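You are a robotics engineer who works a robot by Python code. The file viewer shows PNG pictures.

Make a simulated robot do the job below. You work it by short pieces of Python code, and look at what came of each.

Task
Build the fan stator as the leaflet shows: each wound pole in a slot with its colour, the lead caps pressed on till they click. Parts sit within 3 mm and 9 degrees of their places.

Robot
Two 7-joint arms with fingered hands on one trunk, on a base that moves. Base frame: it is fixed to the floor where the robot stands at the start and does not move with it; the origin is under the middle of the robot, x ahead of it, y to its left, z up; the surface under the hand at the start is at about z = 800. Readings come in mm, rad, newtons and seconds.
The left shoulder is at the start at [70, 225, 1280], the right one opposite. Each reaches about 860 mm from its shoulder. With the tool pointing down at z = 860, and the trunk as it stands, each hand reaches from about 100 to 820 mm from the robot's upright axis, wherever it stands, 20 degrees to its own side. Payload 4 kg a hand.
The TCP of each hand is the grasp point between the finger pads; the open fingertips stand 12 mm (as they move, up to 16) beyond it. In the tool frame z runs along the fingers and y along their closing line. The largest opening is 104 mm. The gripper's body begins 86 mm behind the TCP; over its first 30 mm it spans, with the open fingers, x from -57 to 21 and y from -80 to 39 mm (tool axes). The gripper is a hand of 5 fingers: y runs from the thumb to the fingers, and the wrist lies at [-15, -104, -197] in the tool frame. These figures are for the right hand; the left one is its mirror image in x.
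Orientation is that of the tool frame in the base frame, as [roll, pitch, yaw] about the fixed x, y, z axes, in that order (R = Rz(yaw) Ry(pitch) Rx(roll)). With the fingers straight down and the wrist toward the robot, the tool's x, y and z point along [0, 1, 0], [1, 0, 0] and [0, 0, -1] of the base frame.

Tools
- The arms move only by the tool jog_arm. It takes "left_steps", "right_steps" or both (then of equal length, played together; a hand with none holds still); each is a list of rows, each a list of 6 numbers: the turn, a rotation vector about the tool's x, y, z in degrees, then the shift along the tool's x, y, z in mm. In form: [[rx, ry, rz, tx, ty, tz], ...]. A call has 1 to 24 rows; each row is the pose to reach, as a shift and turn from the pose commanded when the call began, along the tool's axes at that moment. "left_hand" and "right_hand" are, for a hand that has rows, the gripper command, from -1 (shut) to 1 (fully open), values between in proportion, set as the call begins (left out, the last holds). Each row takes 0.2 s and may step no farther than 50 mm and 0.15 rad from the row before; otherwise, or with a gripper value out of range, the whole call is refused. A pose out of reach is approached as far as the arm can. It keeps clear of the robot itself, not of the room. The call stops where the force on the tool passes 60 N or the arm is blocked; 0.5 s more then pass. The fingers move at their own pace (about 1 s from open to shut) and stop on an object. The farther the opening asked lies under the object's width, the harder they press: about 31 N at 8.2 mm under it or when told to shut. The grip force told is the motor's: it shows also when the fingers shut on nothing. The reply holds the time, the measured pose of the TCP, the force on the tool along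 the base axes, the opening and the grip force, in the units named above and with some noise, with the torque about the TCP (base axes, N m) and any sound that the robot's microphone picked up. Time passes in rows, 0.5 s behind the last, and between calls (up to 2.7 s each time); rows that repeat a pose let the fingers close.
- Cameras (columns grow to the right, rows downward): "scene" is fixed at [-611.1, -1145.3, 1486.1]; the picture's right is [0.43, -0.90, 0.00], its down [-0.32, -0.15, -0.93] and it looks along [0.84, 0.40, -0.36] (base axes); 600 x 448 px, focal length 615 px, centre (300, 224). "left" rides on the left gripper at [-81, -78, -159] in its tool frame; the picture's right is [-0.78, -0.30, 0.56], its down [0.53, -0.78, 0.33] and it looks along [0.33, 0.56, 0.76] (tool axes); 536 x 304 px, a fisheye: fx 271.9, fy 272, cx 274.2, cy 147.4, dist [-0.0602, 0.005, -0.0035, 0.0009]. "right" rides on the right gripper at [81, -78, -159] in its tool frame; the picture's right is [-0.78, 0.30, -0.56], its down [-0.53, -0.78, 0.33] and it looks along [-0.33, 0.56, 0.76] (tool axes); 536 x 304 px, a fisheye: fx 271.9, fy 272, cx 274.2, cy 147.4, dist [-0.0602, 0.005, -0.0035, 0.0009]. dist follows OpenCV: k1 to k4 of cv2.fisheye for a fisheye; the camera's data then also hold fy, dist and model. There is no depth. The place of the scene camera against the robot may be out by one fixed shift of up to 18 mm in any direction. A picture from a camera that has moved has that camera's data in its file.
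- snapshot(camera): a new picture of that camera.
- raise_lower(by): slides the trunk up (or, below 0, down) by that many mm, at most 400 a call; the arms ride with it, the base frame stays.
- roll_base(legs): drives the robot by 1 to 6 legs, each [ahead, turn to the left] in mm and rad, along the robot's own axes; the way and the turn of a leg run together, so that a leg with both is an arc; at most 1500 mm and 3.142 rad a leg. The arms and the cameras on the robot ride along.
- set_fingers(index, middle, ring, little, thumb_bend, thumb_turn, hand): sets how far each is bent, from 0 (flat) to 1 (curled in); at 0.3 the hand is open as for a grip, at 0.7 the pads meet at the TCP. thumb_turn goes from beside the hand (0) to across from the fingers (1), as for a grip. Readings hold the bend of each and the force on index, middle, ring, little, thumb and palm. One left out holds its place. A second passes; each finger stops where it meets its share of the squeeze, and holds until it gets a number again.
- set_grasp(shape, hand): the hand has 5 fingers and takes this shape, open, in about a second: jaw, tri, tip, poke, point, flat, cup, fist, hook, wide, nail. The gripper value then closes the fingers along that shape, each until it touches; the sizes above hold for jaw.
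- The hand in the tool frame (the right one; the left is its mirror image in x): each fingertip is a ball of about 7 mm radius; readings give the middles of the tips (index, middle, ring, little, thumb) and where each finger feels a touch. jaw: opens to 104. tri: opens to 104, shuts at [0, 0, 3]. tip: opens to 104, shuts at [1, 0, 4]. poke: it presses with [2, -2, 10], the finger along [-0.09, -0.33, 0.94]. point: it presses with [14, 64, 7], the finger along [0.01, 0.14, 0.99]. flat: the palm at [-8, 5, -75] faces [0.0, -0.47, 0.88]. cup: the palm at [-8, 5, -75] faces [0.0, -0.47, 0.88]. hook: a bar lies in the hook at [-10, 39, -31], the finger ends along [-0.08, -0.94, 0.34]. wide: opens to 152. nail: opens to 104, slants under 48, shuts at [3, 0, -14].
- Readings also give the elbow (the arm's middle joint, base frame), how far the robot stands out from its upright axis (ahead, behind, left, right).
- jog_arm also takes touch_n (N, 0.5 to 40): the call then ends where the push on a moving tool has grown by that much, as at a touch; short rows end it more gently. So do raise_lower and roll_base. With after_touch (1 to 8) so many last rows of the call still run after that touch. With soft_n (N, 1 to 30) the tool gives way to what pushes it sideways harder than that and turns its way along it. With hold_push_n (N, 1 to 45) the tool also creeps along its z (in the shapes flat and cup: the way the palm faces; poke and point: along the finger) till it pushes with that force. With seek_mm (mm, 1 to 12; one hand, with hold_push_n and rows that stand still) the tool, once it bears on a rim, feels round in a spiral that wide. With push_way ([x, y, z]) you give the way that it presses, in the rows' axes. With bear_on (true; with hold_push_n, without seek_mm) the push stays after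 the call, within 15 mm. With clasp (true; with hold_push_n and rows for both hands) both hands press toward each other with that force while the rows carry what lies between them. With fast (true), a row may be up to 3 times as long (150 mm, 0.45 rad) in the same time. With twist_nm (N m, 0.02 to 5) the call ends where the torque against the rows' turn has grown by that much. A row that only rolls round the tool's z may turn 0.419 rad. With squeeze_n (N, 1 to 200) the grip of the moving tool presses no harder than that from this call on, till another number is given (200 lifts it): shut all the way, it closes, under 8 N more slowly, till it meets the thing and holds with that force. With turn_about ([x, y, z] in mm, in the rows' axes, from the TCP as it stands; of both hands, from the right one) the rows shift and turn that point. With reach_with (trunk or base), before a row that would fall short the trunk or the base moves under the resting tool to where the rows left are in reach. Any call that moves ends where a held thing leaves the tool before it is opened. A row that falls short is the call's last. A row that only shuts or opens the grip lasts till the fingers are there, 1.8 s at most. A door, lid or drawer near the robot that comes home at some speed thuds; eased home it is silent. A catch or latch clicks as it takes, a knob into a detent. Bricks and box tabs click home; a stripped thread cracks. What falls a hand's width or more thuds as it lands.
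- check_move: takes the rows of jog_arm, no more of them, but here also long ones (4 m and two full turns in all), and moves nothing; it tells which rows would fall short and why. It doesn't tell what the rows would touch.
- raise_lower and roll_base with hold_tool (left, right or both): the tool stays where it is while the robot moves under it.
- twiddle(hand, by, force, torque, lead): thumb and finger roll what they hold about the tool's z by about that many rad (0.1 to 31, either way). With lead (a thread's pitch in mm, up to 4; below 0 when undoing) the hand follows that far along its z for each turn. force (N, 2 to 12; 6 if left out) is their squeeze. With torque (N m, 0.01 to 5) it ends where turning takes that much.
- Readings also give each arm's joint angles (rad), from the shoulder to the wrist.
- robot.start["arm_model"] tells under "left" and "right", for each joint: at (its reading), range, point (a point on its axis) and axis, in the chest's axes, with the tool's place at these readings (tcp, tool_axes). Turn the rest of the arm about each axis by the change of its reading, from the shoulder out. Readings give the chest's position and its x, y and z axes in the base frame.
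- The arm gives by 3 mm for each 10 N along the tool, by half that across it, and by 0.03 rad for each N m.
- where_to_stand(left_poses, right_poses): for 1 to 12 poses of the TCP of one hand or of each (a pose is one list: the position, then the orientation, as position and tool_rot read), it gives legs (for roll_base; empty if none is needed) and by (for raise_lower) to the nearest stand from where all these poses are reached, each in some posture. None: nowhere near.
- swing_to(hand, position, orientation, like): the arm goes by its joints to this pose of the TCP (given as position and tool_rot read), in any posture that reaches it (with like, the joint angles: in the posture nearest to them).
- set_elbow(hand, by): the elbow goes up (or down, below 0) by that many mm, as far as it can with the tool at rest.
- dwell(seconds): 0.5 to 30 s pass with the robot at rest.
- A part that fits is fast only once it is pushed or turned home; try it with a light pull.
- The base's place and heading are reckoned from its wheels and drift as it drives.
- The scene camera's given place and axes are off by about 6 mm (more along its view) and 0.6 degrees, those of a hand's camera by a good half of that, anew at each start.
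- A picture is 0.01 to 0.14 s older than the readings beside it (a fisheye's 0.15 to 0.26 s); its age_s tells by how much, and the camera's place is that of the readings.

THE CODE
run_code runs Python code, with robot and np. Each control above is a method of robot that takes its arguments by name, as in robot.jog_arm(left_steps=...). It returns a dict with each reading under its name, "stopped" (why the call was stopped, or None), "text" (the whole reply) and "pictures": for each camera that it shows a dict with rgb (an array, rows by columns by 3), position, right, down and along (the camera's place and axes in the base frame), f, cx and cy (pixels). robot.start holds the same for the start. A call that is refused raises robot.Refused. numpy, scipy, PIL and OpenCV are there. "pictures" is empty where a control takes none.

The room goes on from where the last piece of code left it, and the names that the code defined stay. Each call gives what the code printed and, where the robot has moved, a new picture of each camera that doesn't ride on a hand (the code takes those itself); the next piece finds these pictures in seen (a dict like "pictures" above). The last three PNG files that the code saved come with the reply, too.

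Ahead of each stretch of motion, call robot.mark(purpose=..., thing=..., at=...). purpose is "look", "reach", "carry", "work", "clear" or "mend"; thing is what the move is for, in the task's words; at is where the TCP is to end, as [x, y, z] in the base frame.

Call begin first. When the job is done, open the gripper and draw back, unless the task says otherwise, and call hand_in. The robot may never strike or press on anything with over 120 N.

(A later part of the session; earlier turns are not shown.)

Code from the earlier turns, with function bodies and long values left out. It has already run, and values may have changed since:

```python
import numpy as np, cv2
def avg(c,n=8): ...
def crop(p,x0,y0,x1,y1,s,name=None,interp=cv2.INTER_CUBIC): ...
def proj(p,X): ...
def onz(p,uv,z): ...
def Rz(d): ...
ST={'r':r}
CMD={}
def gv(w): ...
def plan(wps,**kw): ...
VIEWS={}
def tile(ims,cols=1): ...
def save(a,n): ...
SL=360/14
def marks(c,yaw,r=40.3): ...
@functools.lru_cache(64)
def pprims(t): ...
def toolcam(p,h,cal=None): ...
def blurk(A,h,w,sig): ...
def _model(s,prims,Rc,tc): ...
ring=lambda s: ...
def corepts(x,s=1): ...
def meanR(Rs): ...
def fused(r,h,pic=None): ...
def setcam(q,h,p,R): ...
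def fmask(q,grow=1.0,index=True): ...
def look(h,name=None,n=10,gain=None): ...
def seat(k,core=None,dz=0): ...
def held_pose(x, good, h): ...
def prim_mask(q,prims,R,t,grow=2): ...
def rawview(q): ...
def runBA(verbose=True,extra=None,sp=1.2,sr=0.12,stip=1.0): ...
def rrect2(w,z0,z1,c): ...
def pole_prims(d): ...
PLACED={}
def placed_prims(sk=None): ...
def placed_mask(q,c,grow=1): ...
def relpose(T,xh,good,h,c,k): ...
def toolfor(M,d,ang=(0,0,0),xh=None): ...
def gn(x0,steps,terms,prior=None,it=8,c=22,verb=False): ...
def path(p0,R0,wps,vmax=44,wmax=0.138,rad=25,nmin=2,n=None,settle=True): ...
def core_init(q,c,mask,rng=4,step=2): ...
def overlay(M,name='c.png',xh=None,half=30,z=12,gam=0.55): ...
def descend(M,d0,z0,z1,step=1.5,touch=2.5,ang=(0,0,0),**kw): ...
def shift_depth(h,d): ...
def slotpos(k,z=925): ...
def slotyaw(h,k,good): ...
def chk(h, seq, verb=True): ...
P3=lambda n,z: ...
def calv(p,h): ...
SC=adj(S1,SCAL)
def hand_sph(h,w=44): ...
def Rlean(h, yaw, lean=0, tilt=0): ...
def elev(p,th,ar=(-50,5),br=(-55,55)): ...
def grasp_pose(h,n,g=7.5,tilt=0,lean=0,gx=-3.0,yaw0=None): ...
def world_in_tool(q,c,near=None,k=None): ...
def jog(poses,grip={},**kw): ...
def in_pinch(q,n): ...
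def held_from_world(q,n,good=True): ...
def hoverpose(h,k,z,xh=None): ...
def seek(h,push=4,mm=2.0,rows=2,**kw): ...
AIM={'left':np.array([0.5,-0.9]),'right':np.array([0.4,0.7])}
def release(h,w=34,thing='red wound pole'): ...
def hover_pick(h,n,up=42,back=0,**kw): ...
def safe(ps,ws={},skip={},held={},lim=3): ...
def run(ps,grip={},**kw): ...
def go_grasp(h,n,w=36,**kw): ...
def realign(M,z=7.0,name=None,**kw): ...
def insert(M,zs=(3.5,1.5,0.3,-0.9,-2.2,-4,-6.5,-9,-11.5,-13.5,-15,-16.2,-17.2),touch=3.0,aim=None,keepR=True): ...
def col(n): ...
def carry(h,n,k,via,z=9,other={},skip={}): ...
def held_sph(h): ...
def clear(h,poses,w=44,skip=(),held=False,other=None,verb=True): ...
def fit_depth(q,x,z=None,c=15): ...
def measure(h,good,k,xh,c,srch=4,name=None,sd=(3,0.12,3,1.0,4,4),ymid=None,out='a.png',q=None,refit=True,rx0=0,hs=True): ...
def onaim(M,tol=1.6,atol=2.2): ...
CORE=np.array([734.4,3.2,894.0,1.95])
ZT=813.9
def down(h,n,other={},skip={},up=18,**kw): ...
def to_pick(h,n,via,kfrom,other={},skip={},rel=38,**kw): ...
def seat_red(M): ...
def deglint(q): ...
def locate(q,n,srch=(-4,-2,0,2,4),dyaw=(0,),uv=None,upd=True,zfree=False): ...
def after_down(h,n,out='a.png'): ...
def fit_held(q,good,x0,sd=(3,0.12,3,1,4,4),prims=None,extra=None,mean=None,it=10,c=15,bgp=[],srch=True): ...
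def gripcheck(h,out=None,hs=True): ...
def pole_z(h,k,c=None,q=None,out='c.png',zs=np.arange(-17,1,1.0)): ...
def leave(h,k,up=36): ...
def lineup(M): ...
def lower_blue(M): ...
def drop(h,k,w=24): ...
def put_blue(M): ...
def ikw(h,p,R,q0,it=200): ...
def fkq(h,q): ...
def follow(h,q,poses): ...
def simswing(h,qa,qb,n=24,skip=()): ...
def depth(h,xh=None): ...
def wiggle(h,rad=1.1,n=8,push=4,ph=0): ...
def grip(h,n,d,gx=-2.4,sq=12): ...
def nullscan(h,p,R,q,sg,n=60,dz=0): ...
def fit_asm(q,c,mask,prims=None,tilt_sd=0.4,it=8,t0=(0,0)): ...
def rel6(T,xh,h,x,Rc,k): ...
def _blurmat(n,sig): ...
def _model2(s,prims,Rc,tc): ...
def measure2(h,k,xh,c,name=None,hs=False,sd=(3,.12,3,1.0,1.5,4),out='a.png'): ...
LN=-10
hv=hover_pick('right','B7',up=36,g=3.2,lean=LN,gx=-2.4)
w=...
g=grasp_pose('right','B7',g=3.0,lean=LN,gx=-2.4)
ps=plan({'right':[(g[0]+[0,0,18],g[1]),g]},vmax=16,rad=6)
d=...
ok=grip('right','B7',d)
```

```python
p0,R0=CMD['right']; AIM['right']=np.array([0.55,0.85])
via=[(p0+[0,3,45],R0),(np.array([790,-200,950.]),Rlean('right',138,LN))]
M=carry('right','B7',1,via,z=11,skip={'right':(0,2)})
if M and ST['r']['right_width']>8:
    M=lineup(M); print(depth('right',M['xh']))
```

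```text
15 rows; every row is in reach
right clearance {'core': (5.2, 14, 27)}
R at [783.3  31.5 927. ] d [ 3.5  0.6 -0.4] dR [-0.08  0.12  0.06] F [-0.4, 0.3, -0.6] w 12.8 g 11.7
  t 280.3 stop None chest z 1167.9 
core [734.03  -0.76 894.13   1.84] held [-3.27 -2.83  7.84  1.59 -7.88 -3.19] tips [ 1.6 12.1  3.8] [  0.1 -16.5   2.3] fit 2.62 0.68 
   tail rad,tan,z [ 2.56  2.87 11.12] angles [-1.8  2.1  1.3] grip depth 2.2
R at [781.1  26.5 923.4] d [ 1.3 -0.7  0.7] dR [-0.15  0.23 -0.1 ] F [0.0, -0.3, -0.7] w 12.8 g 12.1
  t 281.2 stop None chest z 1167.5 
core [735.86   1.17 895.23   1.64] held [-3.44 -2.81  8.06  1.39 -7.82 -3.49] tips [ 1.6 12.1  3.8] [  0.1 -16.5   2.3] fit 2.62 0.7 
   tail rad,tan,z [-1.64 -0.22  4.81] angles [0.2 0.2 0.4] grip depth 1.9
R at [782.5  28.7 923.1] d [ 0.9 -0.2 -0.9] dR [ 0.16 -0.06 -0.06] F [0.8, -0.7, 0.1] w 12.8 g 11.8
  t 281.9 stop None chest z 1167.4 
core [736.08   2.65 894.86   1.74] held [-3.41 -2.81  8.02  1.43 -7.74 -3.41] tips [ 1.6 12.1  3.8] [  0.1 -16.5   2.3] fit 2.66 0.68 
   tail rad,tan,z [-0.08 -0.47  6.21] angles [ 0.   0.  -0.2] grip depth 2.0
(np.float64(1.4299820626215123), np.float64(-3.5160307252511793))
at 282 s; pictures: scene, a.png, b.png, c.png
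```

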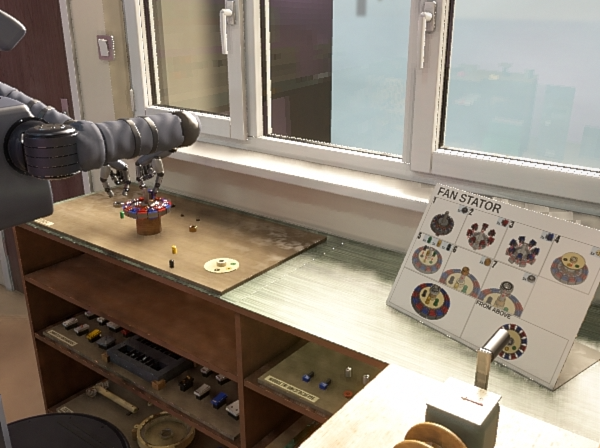

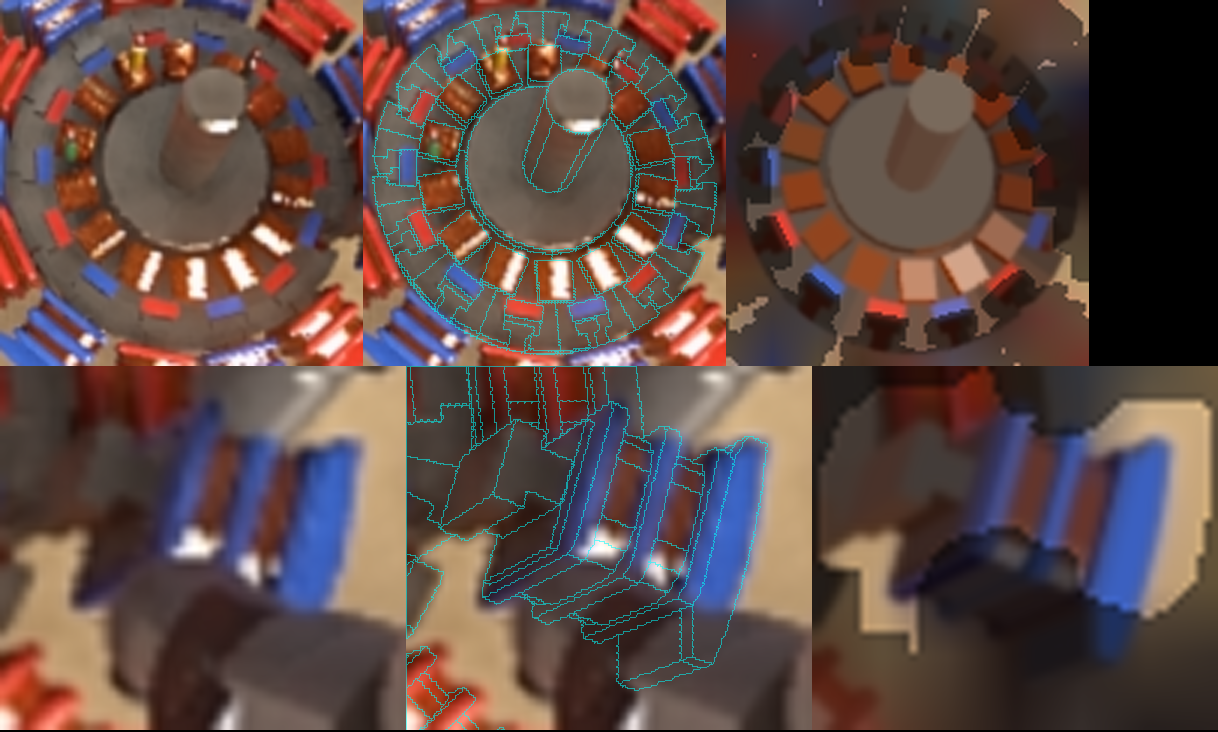

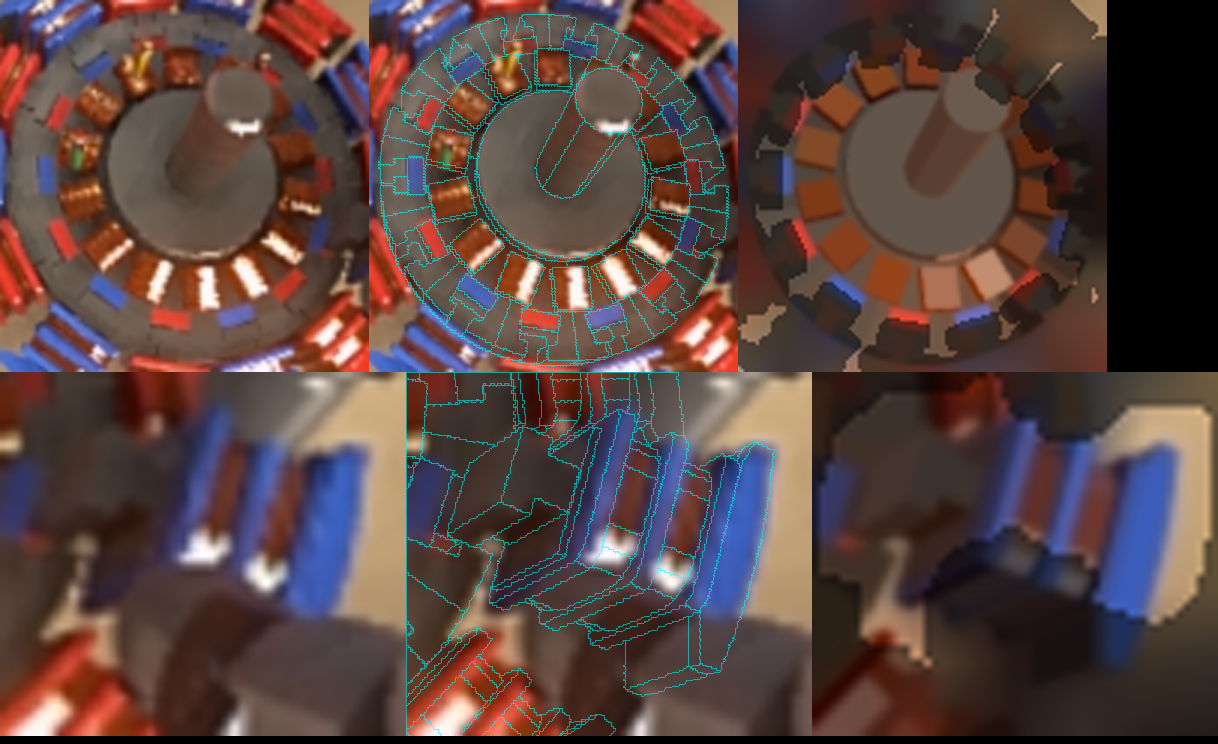

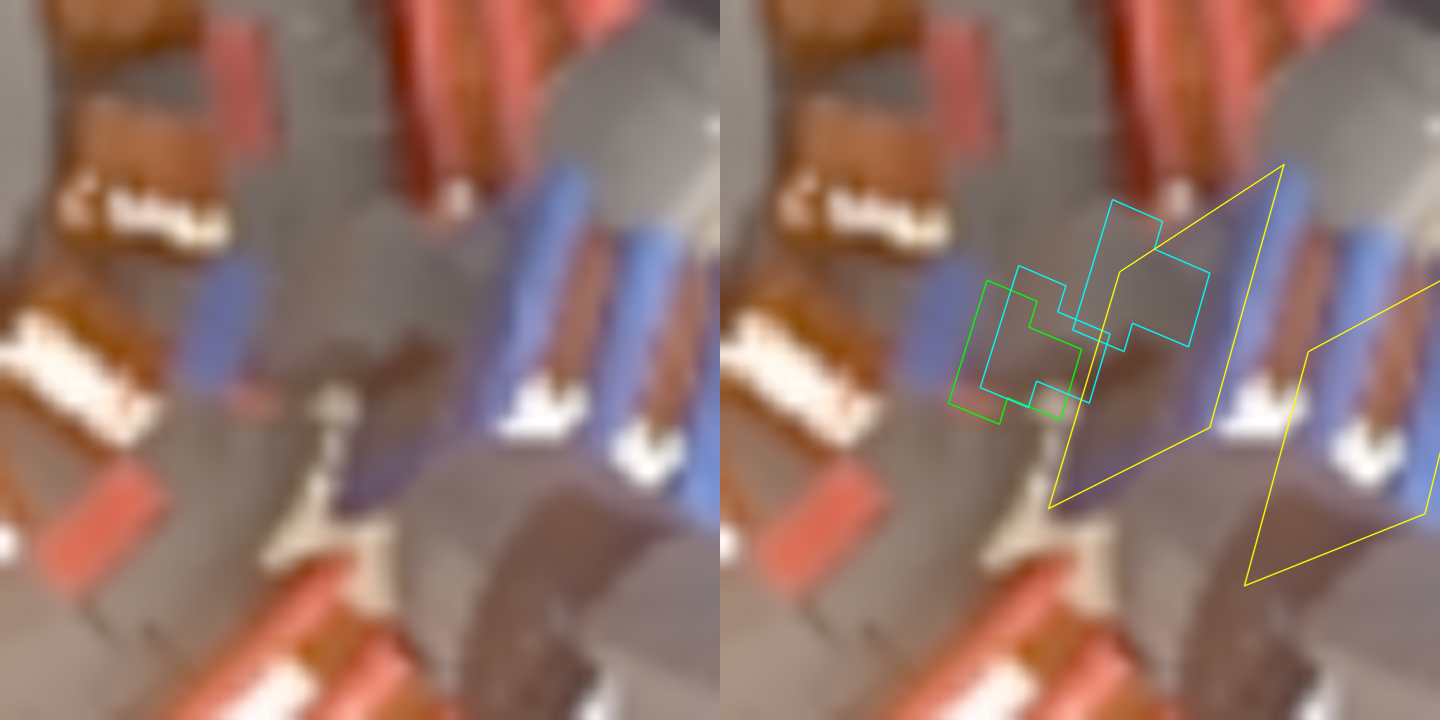

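```python
M=lower_blue(M)
```

```text
R at [782.   30.7 915.9] d [0.1 0.2 6.8] dR [ 0.05 -0.08 -0.02] F [0.2, -0.1, 1.0] w 12.9 g 12.8
  t 283.9 stop stopped in row 8 (right hand): the force on the tool changed by as much as was asked; the commanded pose now l chest z 1167.4 
  tail z about -1.7 torque [0.0, -0.03, 0.01] tips [0.8, 11.5, 3.1] [0.3, -17.1, 3.2]
core [736.47   1.04 894.63   1.63] held [-2.59 -3.43  7.03  1.17 -6.05 -2.99] tips [ 0.8 11.5  3.1] [  0.3 -17.1   3.2] fit 2.67 0.7 
   tail rad,tan,z [ 0.06  2.42 -0.04] angles [ 0.4  1.6 -0.6] grip depth 3.1
  fingers [11.6, 0.1, 0.1, 0.0, 11.6, 0.0] [[0.6, 6.9, 4.2], None, None, None, [0.7, -11.2, 2.7]]
at 284 s; pictures: scene, a.png, c.png
```

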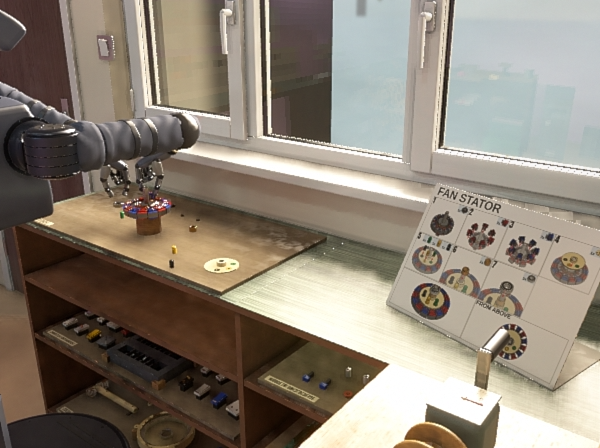

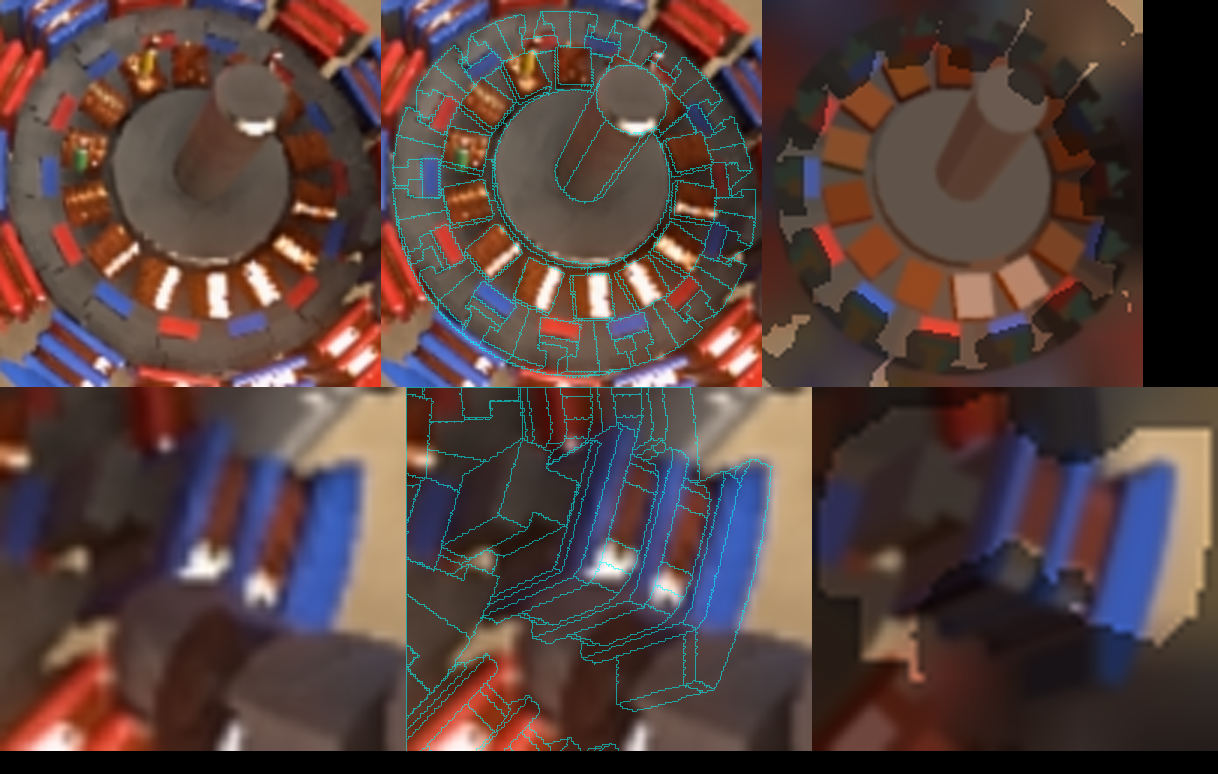

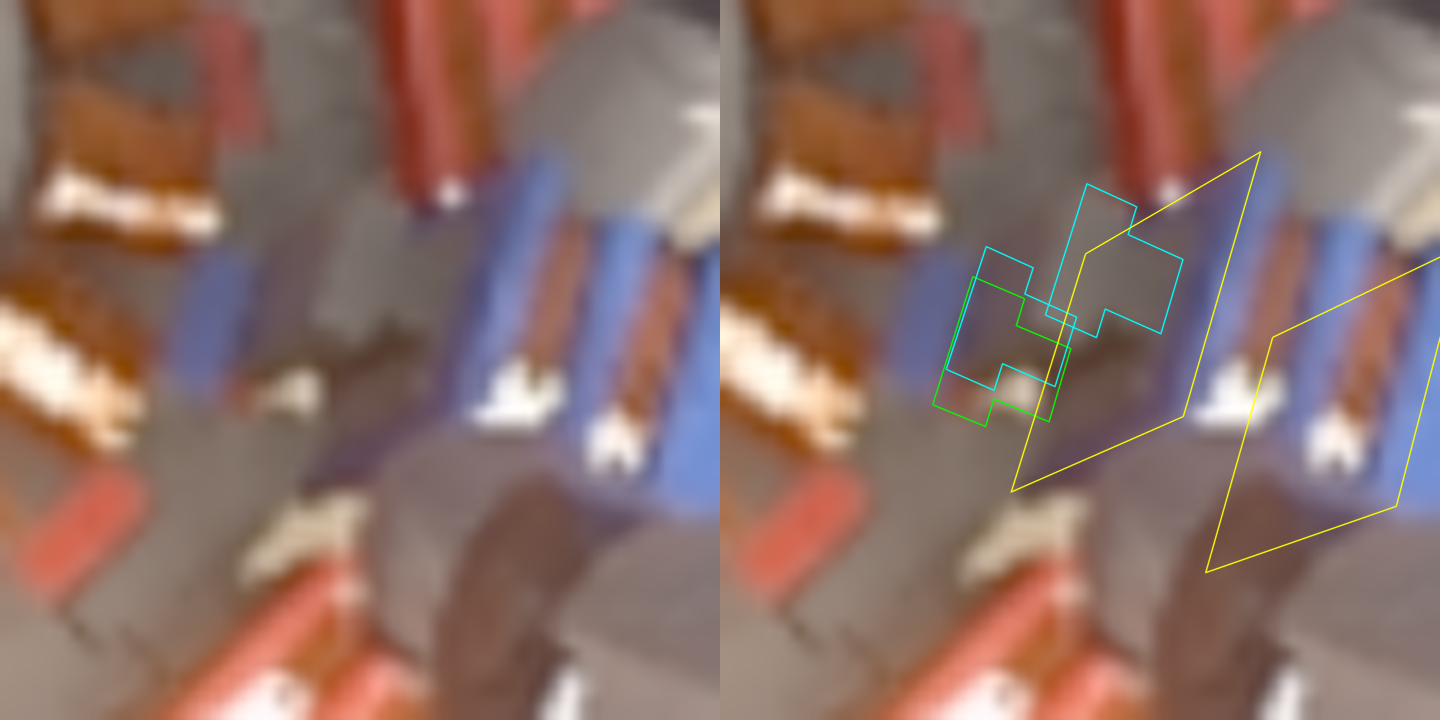

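```python
p,R=CMD['right']; A_=Rz(CORE[3]+SL); ps=[(p+A_@[0.25,t,0],R) for t in (-0.9,-1.7,-2.2,-2.6,-2.9,-2.9)]
robot.mark(purpose='work',thing='blue wound pole',at=(ps[-1][0]-[0,0,5]).round(1).tolist())
r=jog({'right':ps},hold_push_n=2.5,push_way=(R.T@[0,0,-1]).tolist()); print(r['right_finger forces'],r.get('right_touch'))
M=measure('right',True,1,M['xh'],M['c'],srch=2,rx0=M['xh'][3],hs=False); overlay(M)
```

```text
R at [783.7  28.4 913.9] d [ 0.2  0.  -2. ] dR [0.04 0.09 0.06] F [-0.6, 3.0, 0.1] w 12.8 g 12.4
  t 285.6 stop None chest z 1167.4 
[12.8, 0.0, 0.0, 0.0, 10.6, 0.1] [[0.5, 7.6, 3.8], None, None, None, [0.8, -12.5, 2.9]]
core [736.9    0.97 894.52   1.65] held [-2.86 -2.86  7.42  0.83 -7.88 -0.72] tips [ 1.3 12.6  3.4] [  0.3 -17.1   3.2] fit 2.66 0.7 
   tail rad,tan,z [ 0.95  0.74 -2.76] angles [ 0.6 -0.1 -2.8] grip depth 2.8
at 286 s; pictures: scene, a.png, c.png
```

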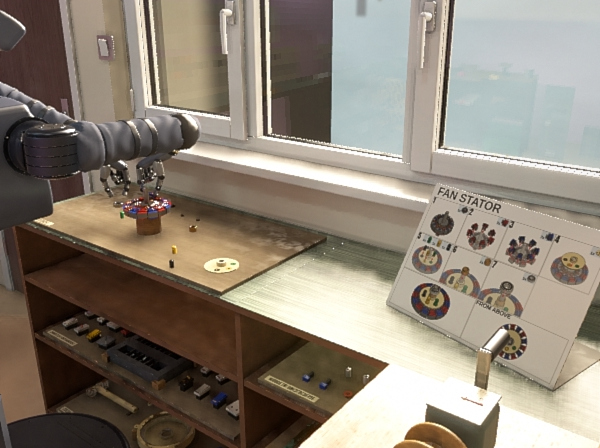

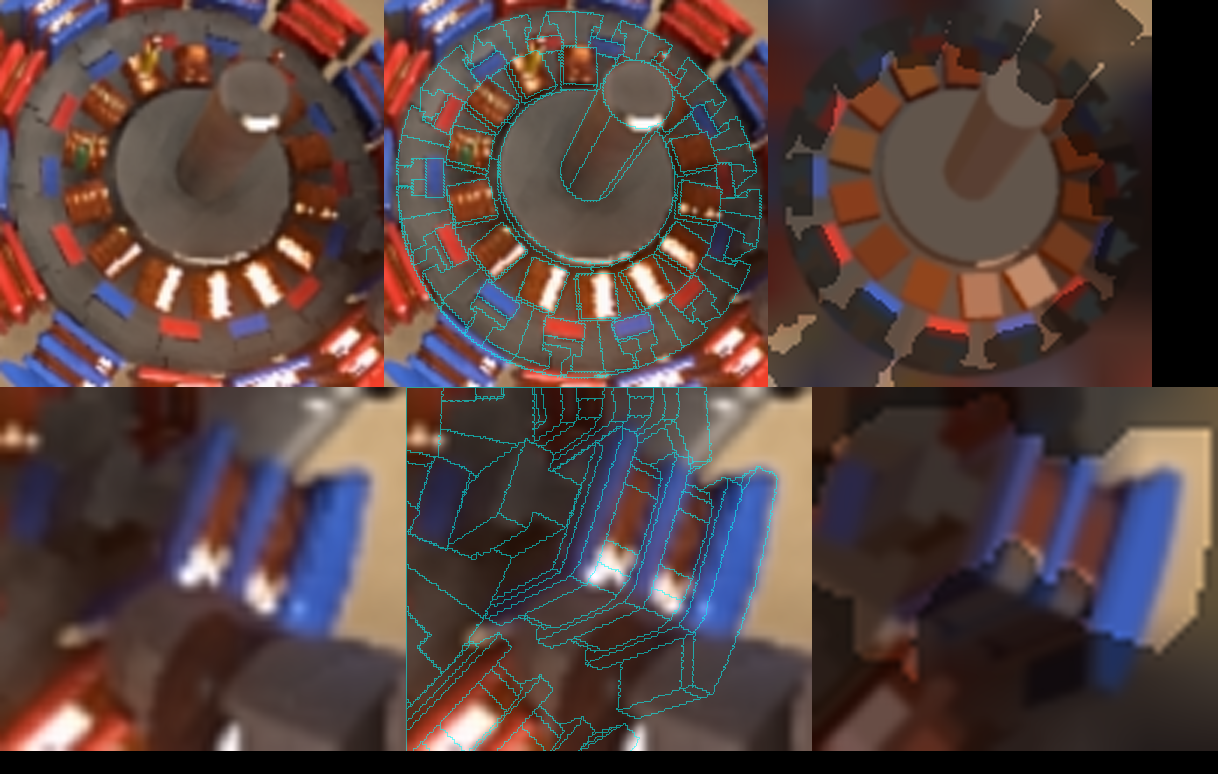

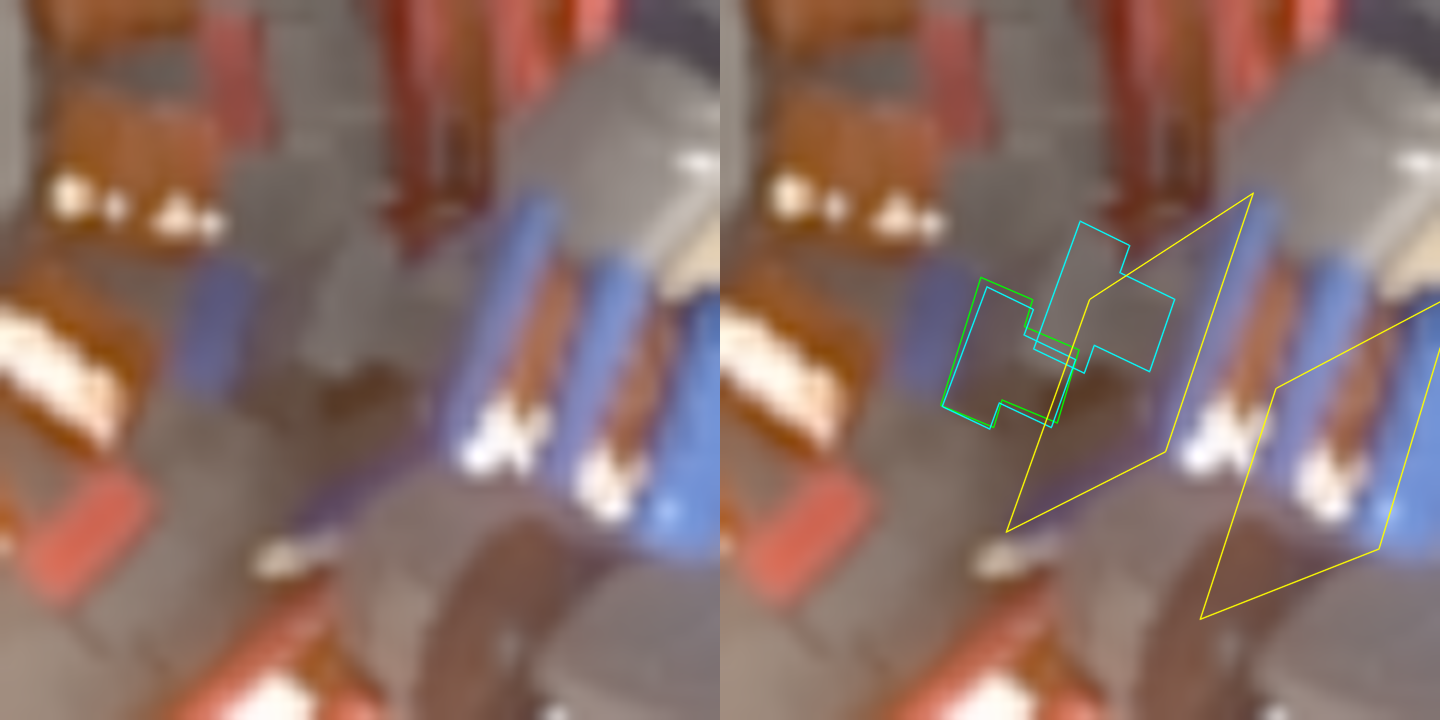

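```python
r,z=insert(M,zs=(-3.9,-5,-6.1,-7.2,-8.3),touch=3.5,aim=M['d'][:2]+[0,0.6]); print(r['right_finger forces'],r.get('right_touch'))
M=measure('right',True,1,M['xh'],M['c'],srch=2,rx0=M['xh'][3],hs=False); overlay(M)
if M['d'][2]<-4: q=drop('right',1)
```

```text
R at [783.3  28.7 910.7] d [-0.2 -0.1  2.4] dR [-0.12 -0.08 -0.07] F [0.7, 1.1, 1.3] w 12.8 g 11.4
  t 287.3 stop stopped in row 5 (right hand): the force on the tool changed by as much as was asked; the commanded pose now l chest z 1167.4 
  tail z about -5.9 torque [-0.03, -0.01, 0.01] tips [1.3, 12.6, 3.4] [2.0, -16.7, 2.8]
[11.7, 0.0, 0.0, 0.0, 12.7, 0.0] [[1.4, 7.7, 3.6], None, None, None, [1.2, -13.5, 4.4]]
core [736.43   0.92 895.42   1.53] held [-2.83 -2.67  8.06  0.7  -7.58  0.01] tips [ 1.3 12.6  3.4] [  2.  -16.7   2.8] fit 2.74 0.65 
   tail rad,tan,z [ 0.97  1.68 -7.22] angles [ 0.5  0.1 -3.5] grip depth 2.0
R at [783.7  28.6 910.8] d [ 0.4 -0.1 -0.1] dR [ 0.03 -0.05 -0.06] F [0.02, 0.29, 1.12] w 27.8 g 0.0
  t 288.6 stop None chest z 1167.5
at 289 s; pictures: scene, a.png, c.png, b.png
```

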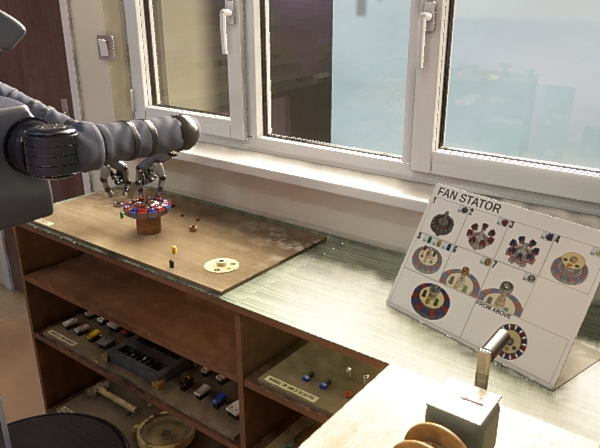

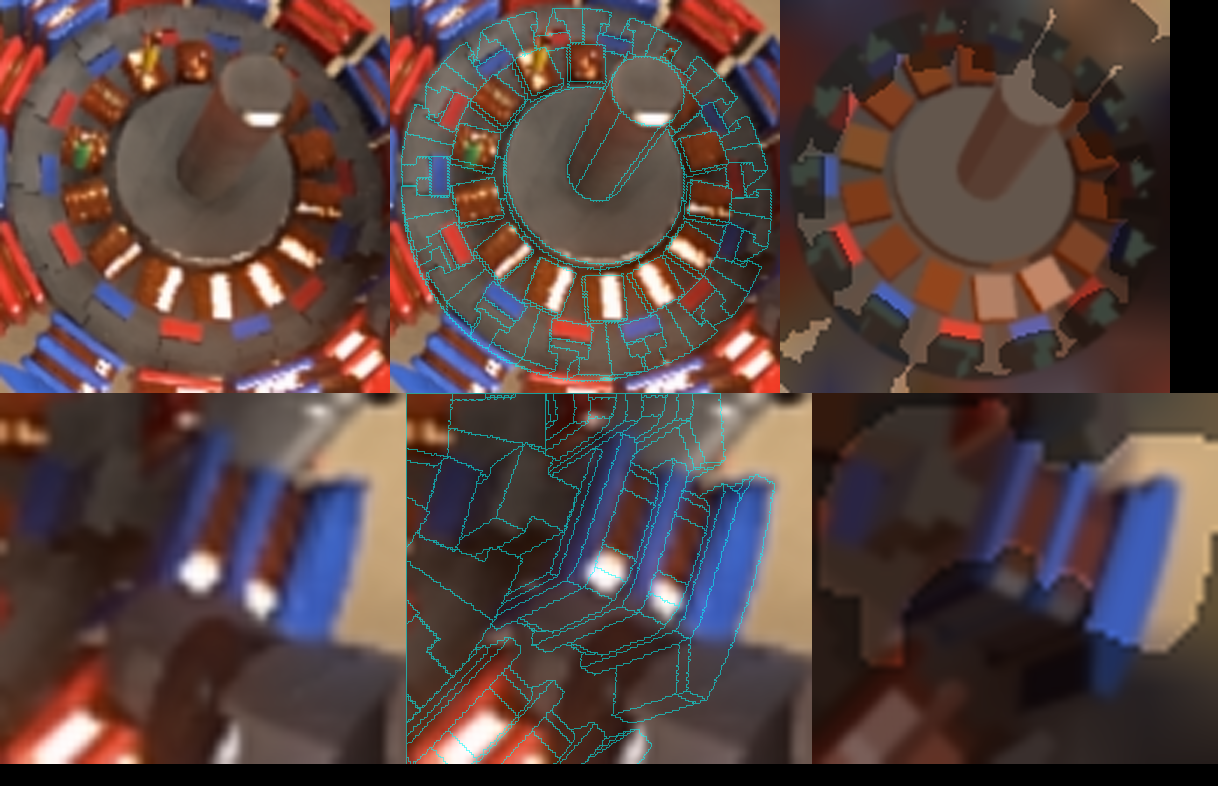

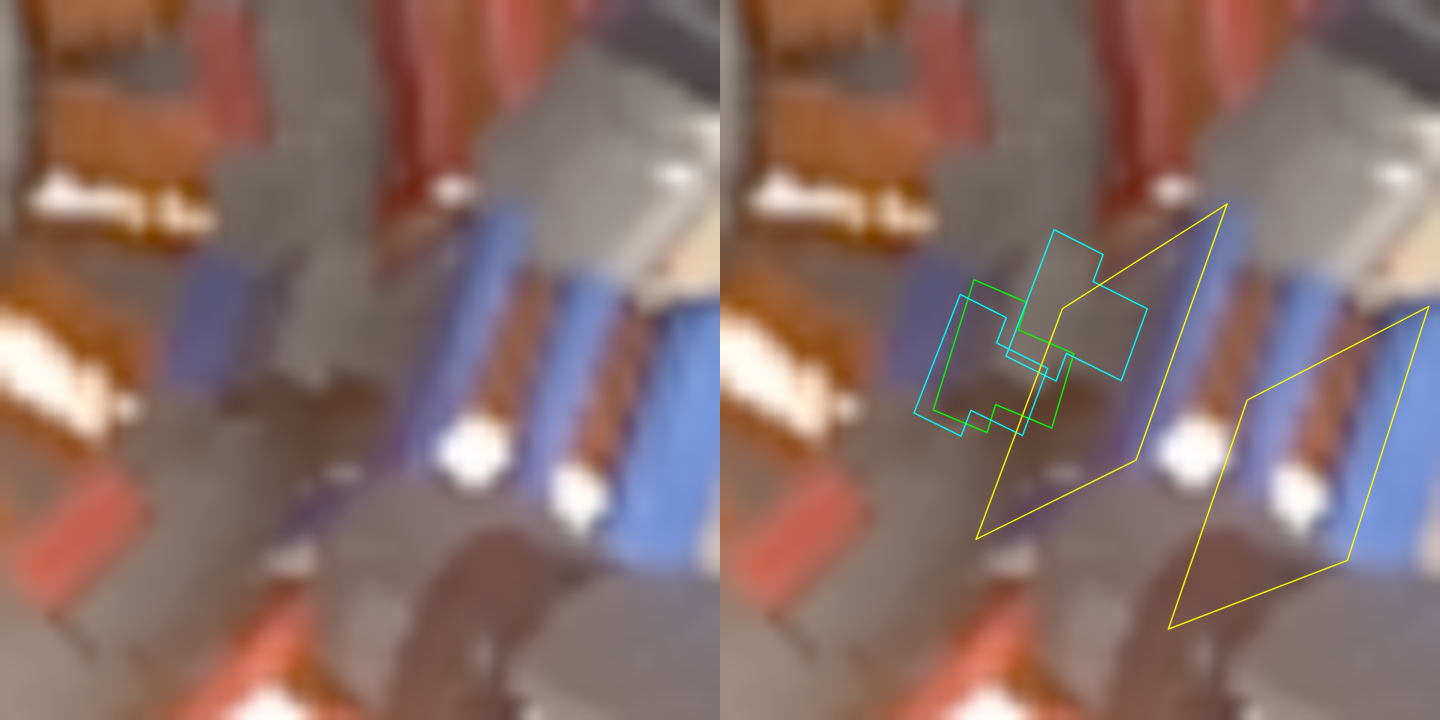

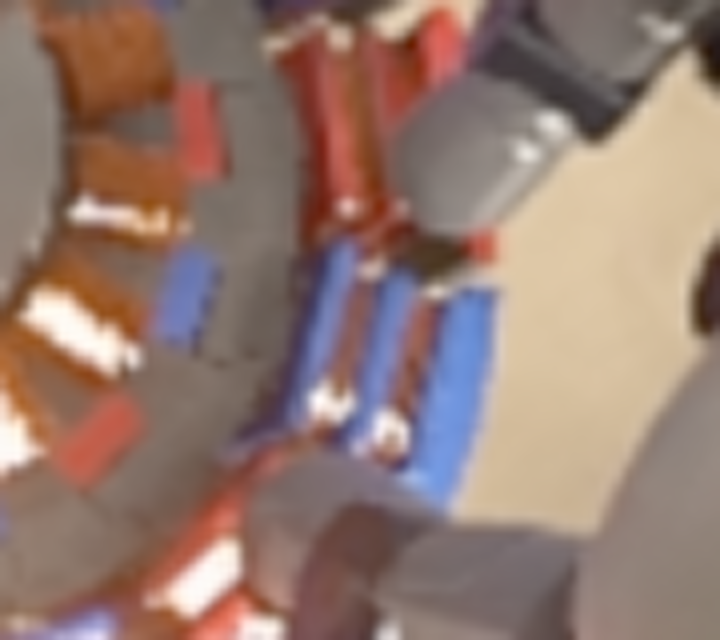

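```python
PLACED[1]=0.; VIEWS['Rk1']=q
print(list(VIEWS))
s=avg('scene',24); VIEWS['S2']=s
a=crop(s,385,180,600,400,5); save(a,'a.png')
b1=crop(s,195,250,250,282,12); b2=crop(VIEWS['RpB7'],278,90,348,150,8); b3=crop(VIEWS['RpB6'],90,240,200,304,6)
save(tile([b1,b2,b3],cols=2),'b.png')
for n,v in VIEWS.items():
    if 'position' in v and v.get('model')=='fisheye':
        uv=proj(v,np.array([610,-328,820.])); dd=np.array([610,-328,820.])-v['position']
        if 0<uv[0]<536 and 0<uv[1]<304 and dd@v['along']>0: print(n,uv.round(),np.linalg.norm(dd).round())
```

```text
['L3', 'R3', 'L3b', 'R3b', 'L4', 'R4', 'L5', 'R5', 'L6', 'L7', 'L8', 'L8b', 'L9', 'L10', 'L11', 'L12', 'L13', 'L14', 'R14', 'L15', 'R15', 'L16', 'L17', 'L18', 'R19', 'L19', 'R20', 'R21', 'LgR2', 'LhR2', 'L22', 'L23', 'L24', 'LgR6', 'LhR6', 'LpR4', 'LgR4', 'LhR4', 'LpR3', 'LgR3', 'LhR3', 'RpB5b', 'LpB1', 'RgB5', 'RhB5', 'LgB1', 'Rset', 'Rrel', 'LhB1', 'RpB3', 'LpB2', 'RgB3', 'RhB3', 'LgB2', 'LhB2', 'RpB6', 'RgB6', 'RhB6', 'Lcap', 'RpB4', 'RgB4', 'RhB4', 'Rlead', 'RpB7', 'RgB7', 'RhB7', 'Rk1']
L16 [516.   5.] 443.0
R19 [370. 151.] 503.0
R20 [362. 142.] 502.0
R21 [374. 149.] 492.0
LhR4 [204.  83.] 503.0
LhR3 [159. 253.] 477.0
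RgB5 [398. 235.] 358.0
RhB5 [377. 234.] 490.0
Rset [398. 235.] 358.0
Rrel [383. 233.] 483.0
RhB3 [326.  75.] 507.0
RpB6 [144. 299.] 244.0
RpB7 [322. 126.] 331.0
RgB7 [337. 109.] 309.0
at 289 s; pictures: a.png, b.png
```

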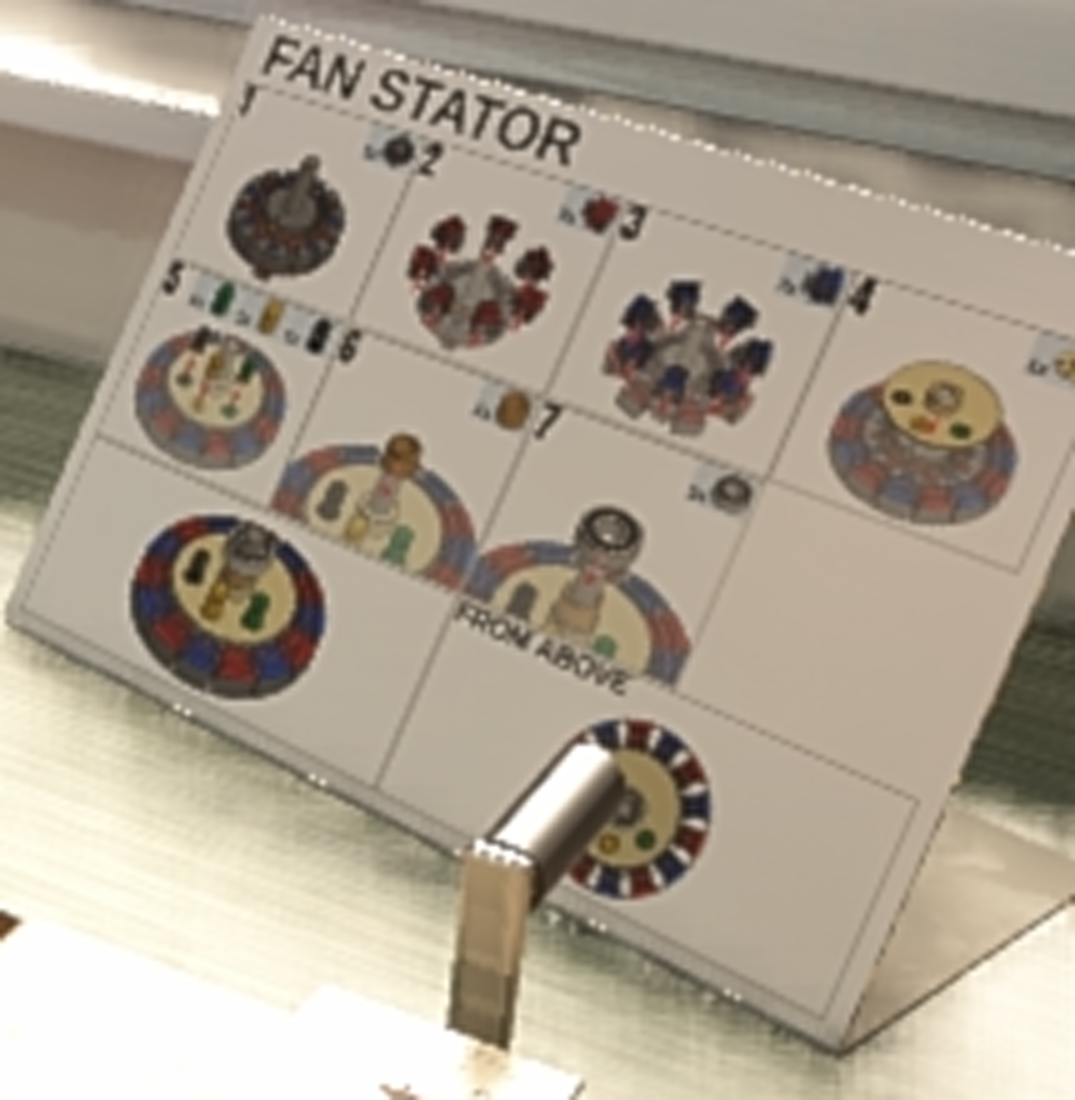

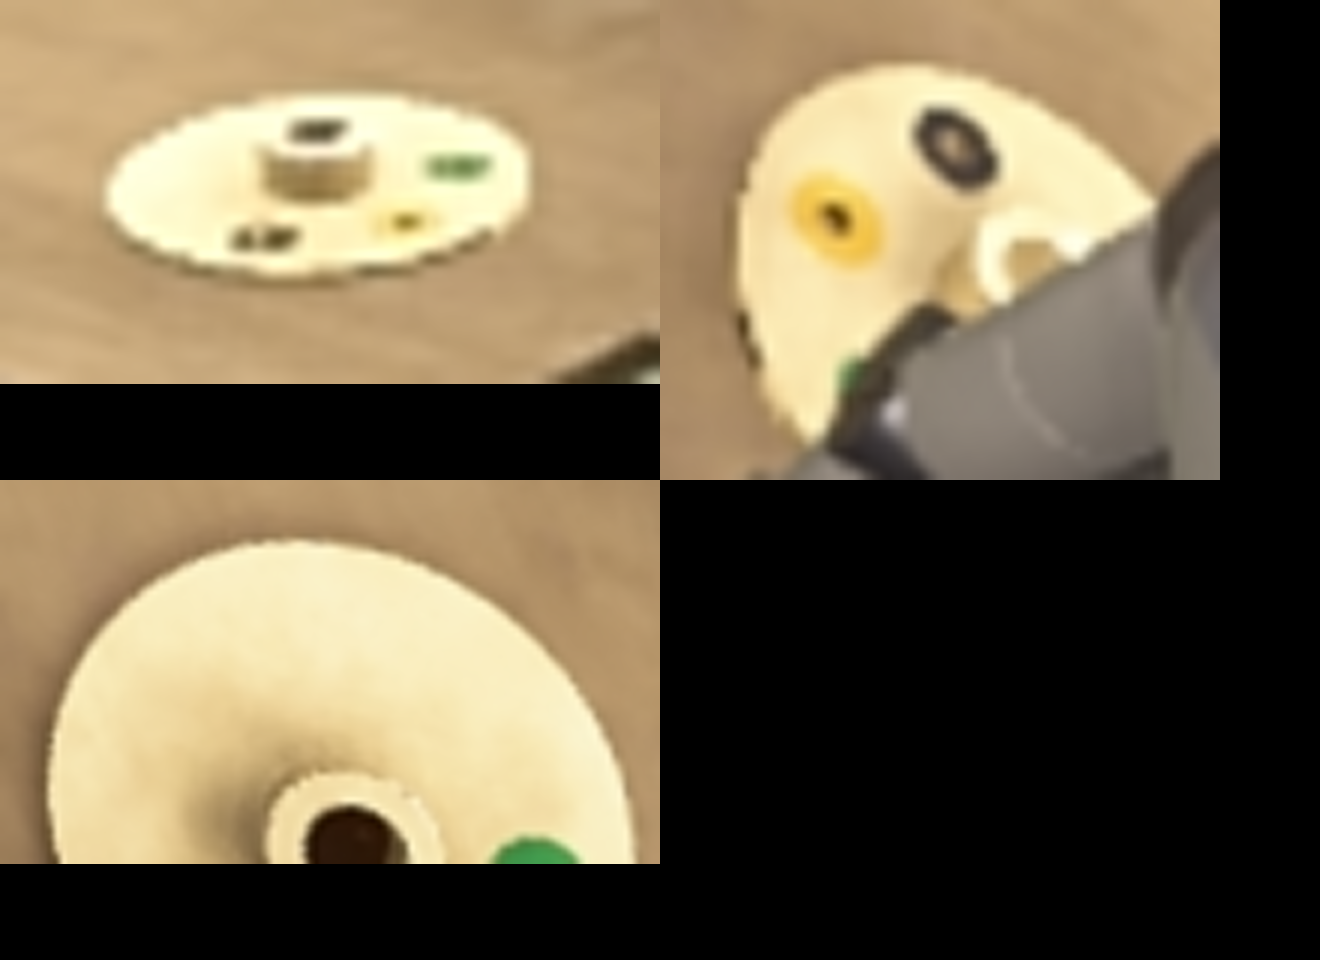

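```python
print(type(SC))
qq=VIEWS['RpB7']
px=lambda u,v:np.array([278+(u-660+.5)/8-.5,90+(v+.5)/8-.5])
for nm,uv in (('black',px(957,148)),('yellow',px(836,218))): print(nm,onz(qq,uv,ZT+2.5).round(1))
print('hub',onz(qq,px(1035,262),ZT+14).round(1))
qq=VIEWS['RpB6']; px=lambda u,v:np.array([90+(u+.5)/6-.5,240+(v-480+.5)/6-.5]); print('hub',onz(qq,px(354,846),ZT+14).round(1),'green',onz(qq,px(536,872),ZT+2.5).round(1))
qq=VIEWS['Rlead']; crop(dict(rgb=255*(np.clip(qq['rgb'],0,255)/255)**.7),100,120,290,260,7,'a.png')
qq=VIEWS['Lcap']; crop(dict(rgb=255*(np.clip(qq['rgb'],0,255)/255)**.7),330,0,490,120,7,'b.png')
ql=look('left'); save(np.clip(cv2.resize(ql['rgb'],None,fx=2,fy=2),0,255).astype(np.uint8),'c.png')
```

```text
<class 'dict'>
black [ 582.8 -333.5  816.4]
yellow [ 602.6 -356.8  816.4]
hub [ 609.9 -329.6  827.9]
hub [ 612.7 -329.9  827.9] green [ 632.6 -352.1  816.4]
at 289 s; pictures: a.png, b.png, c.png
```

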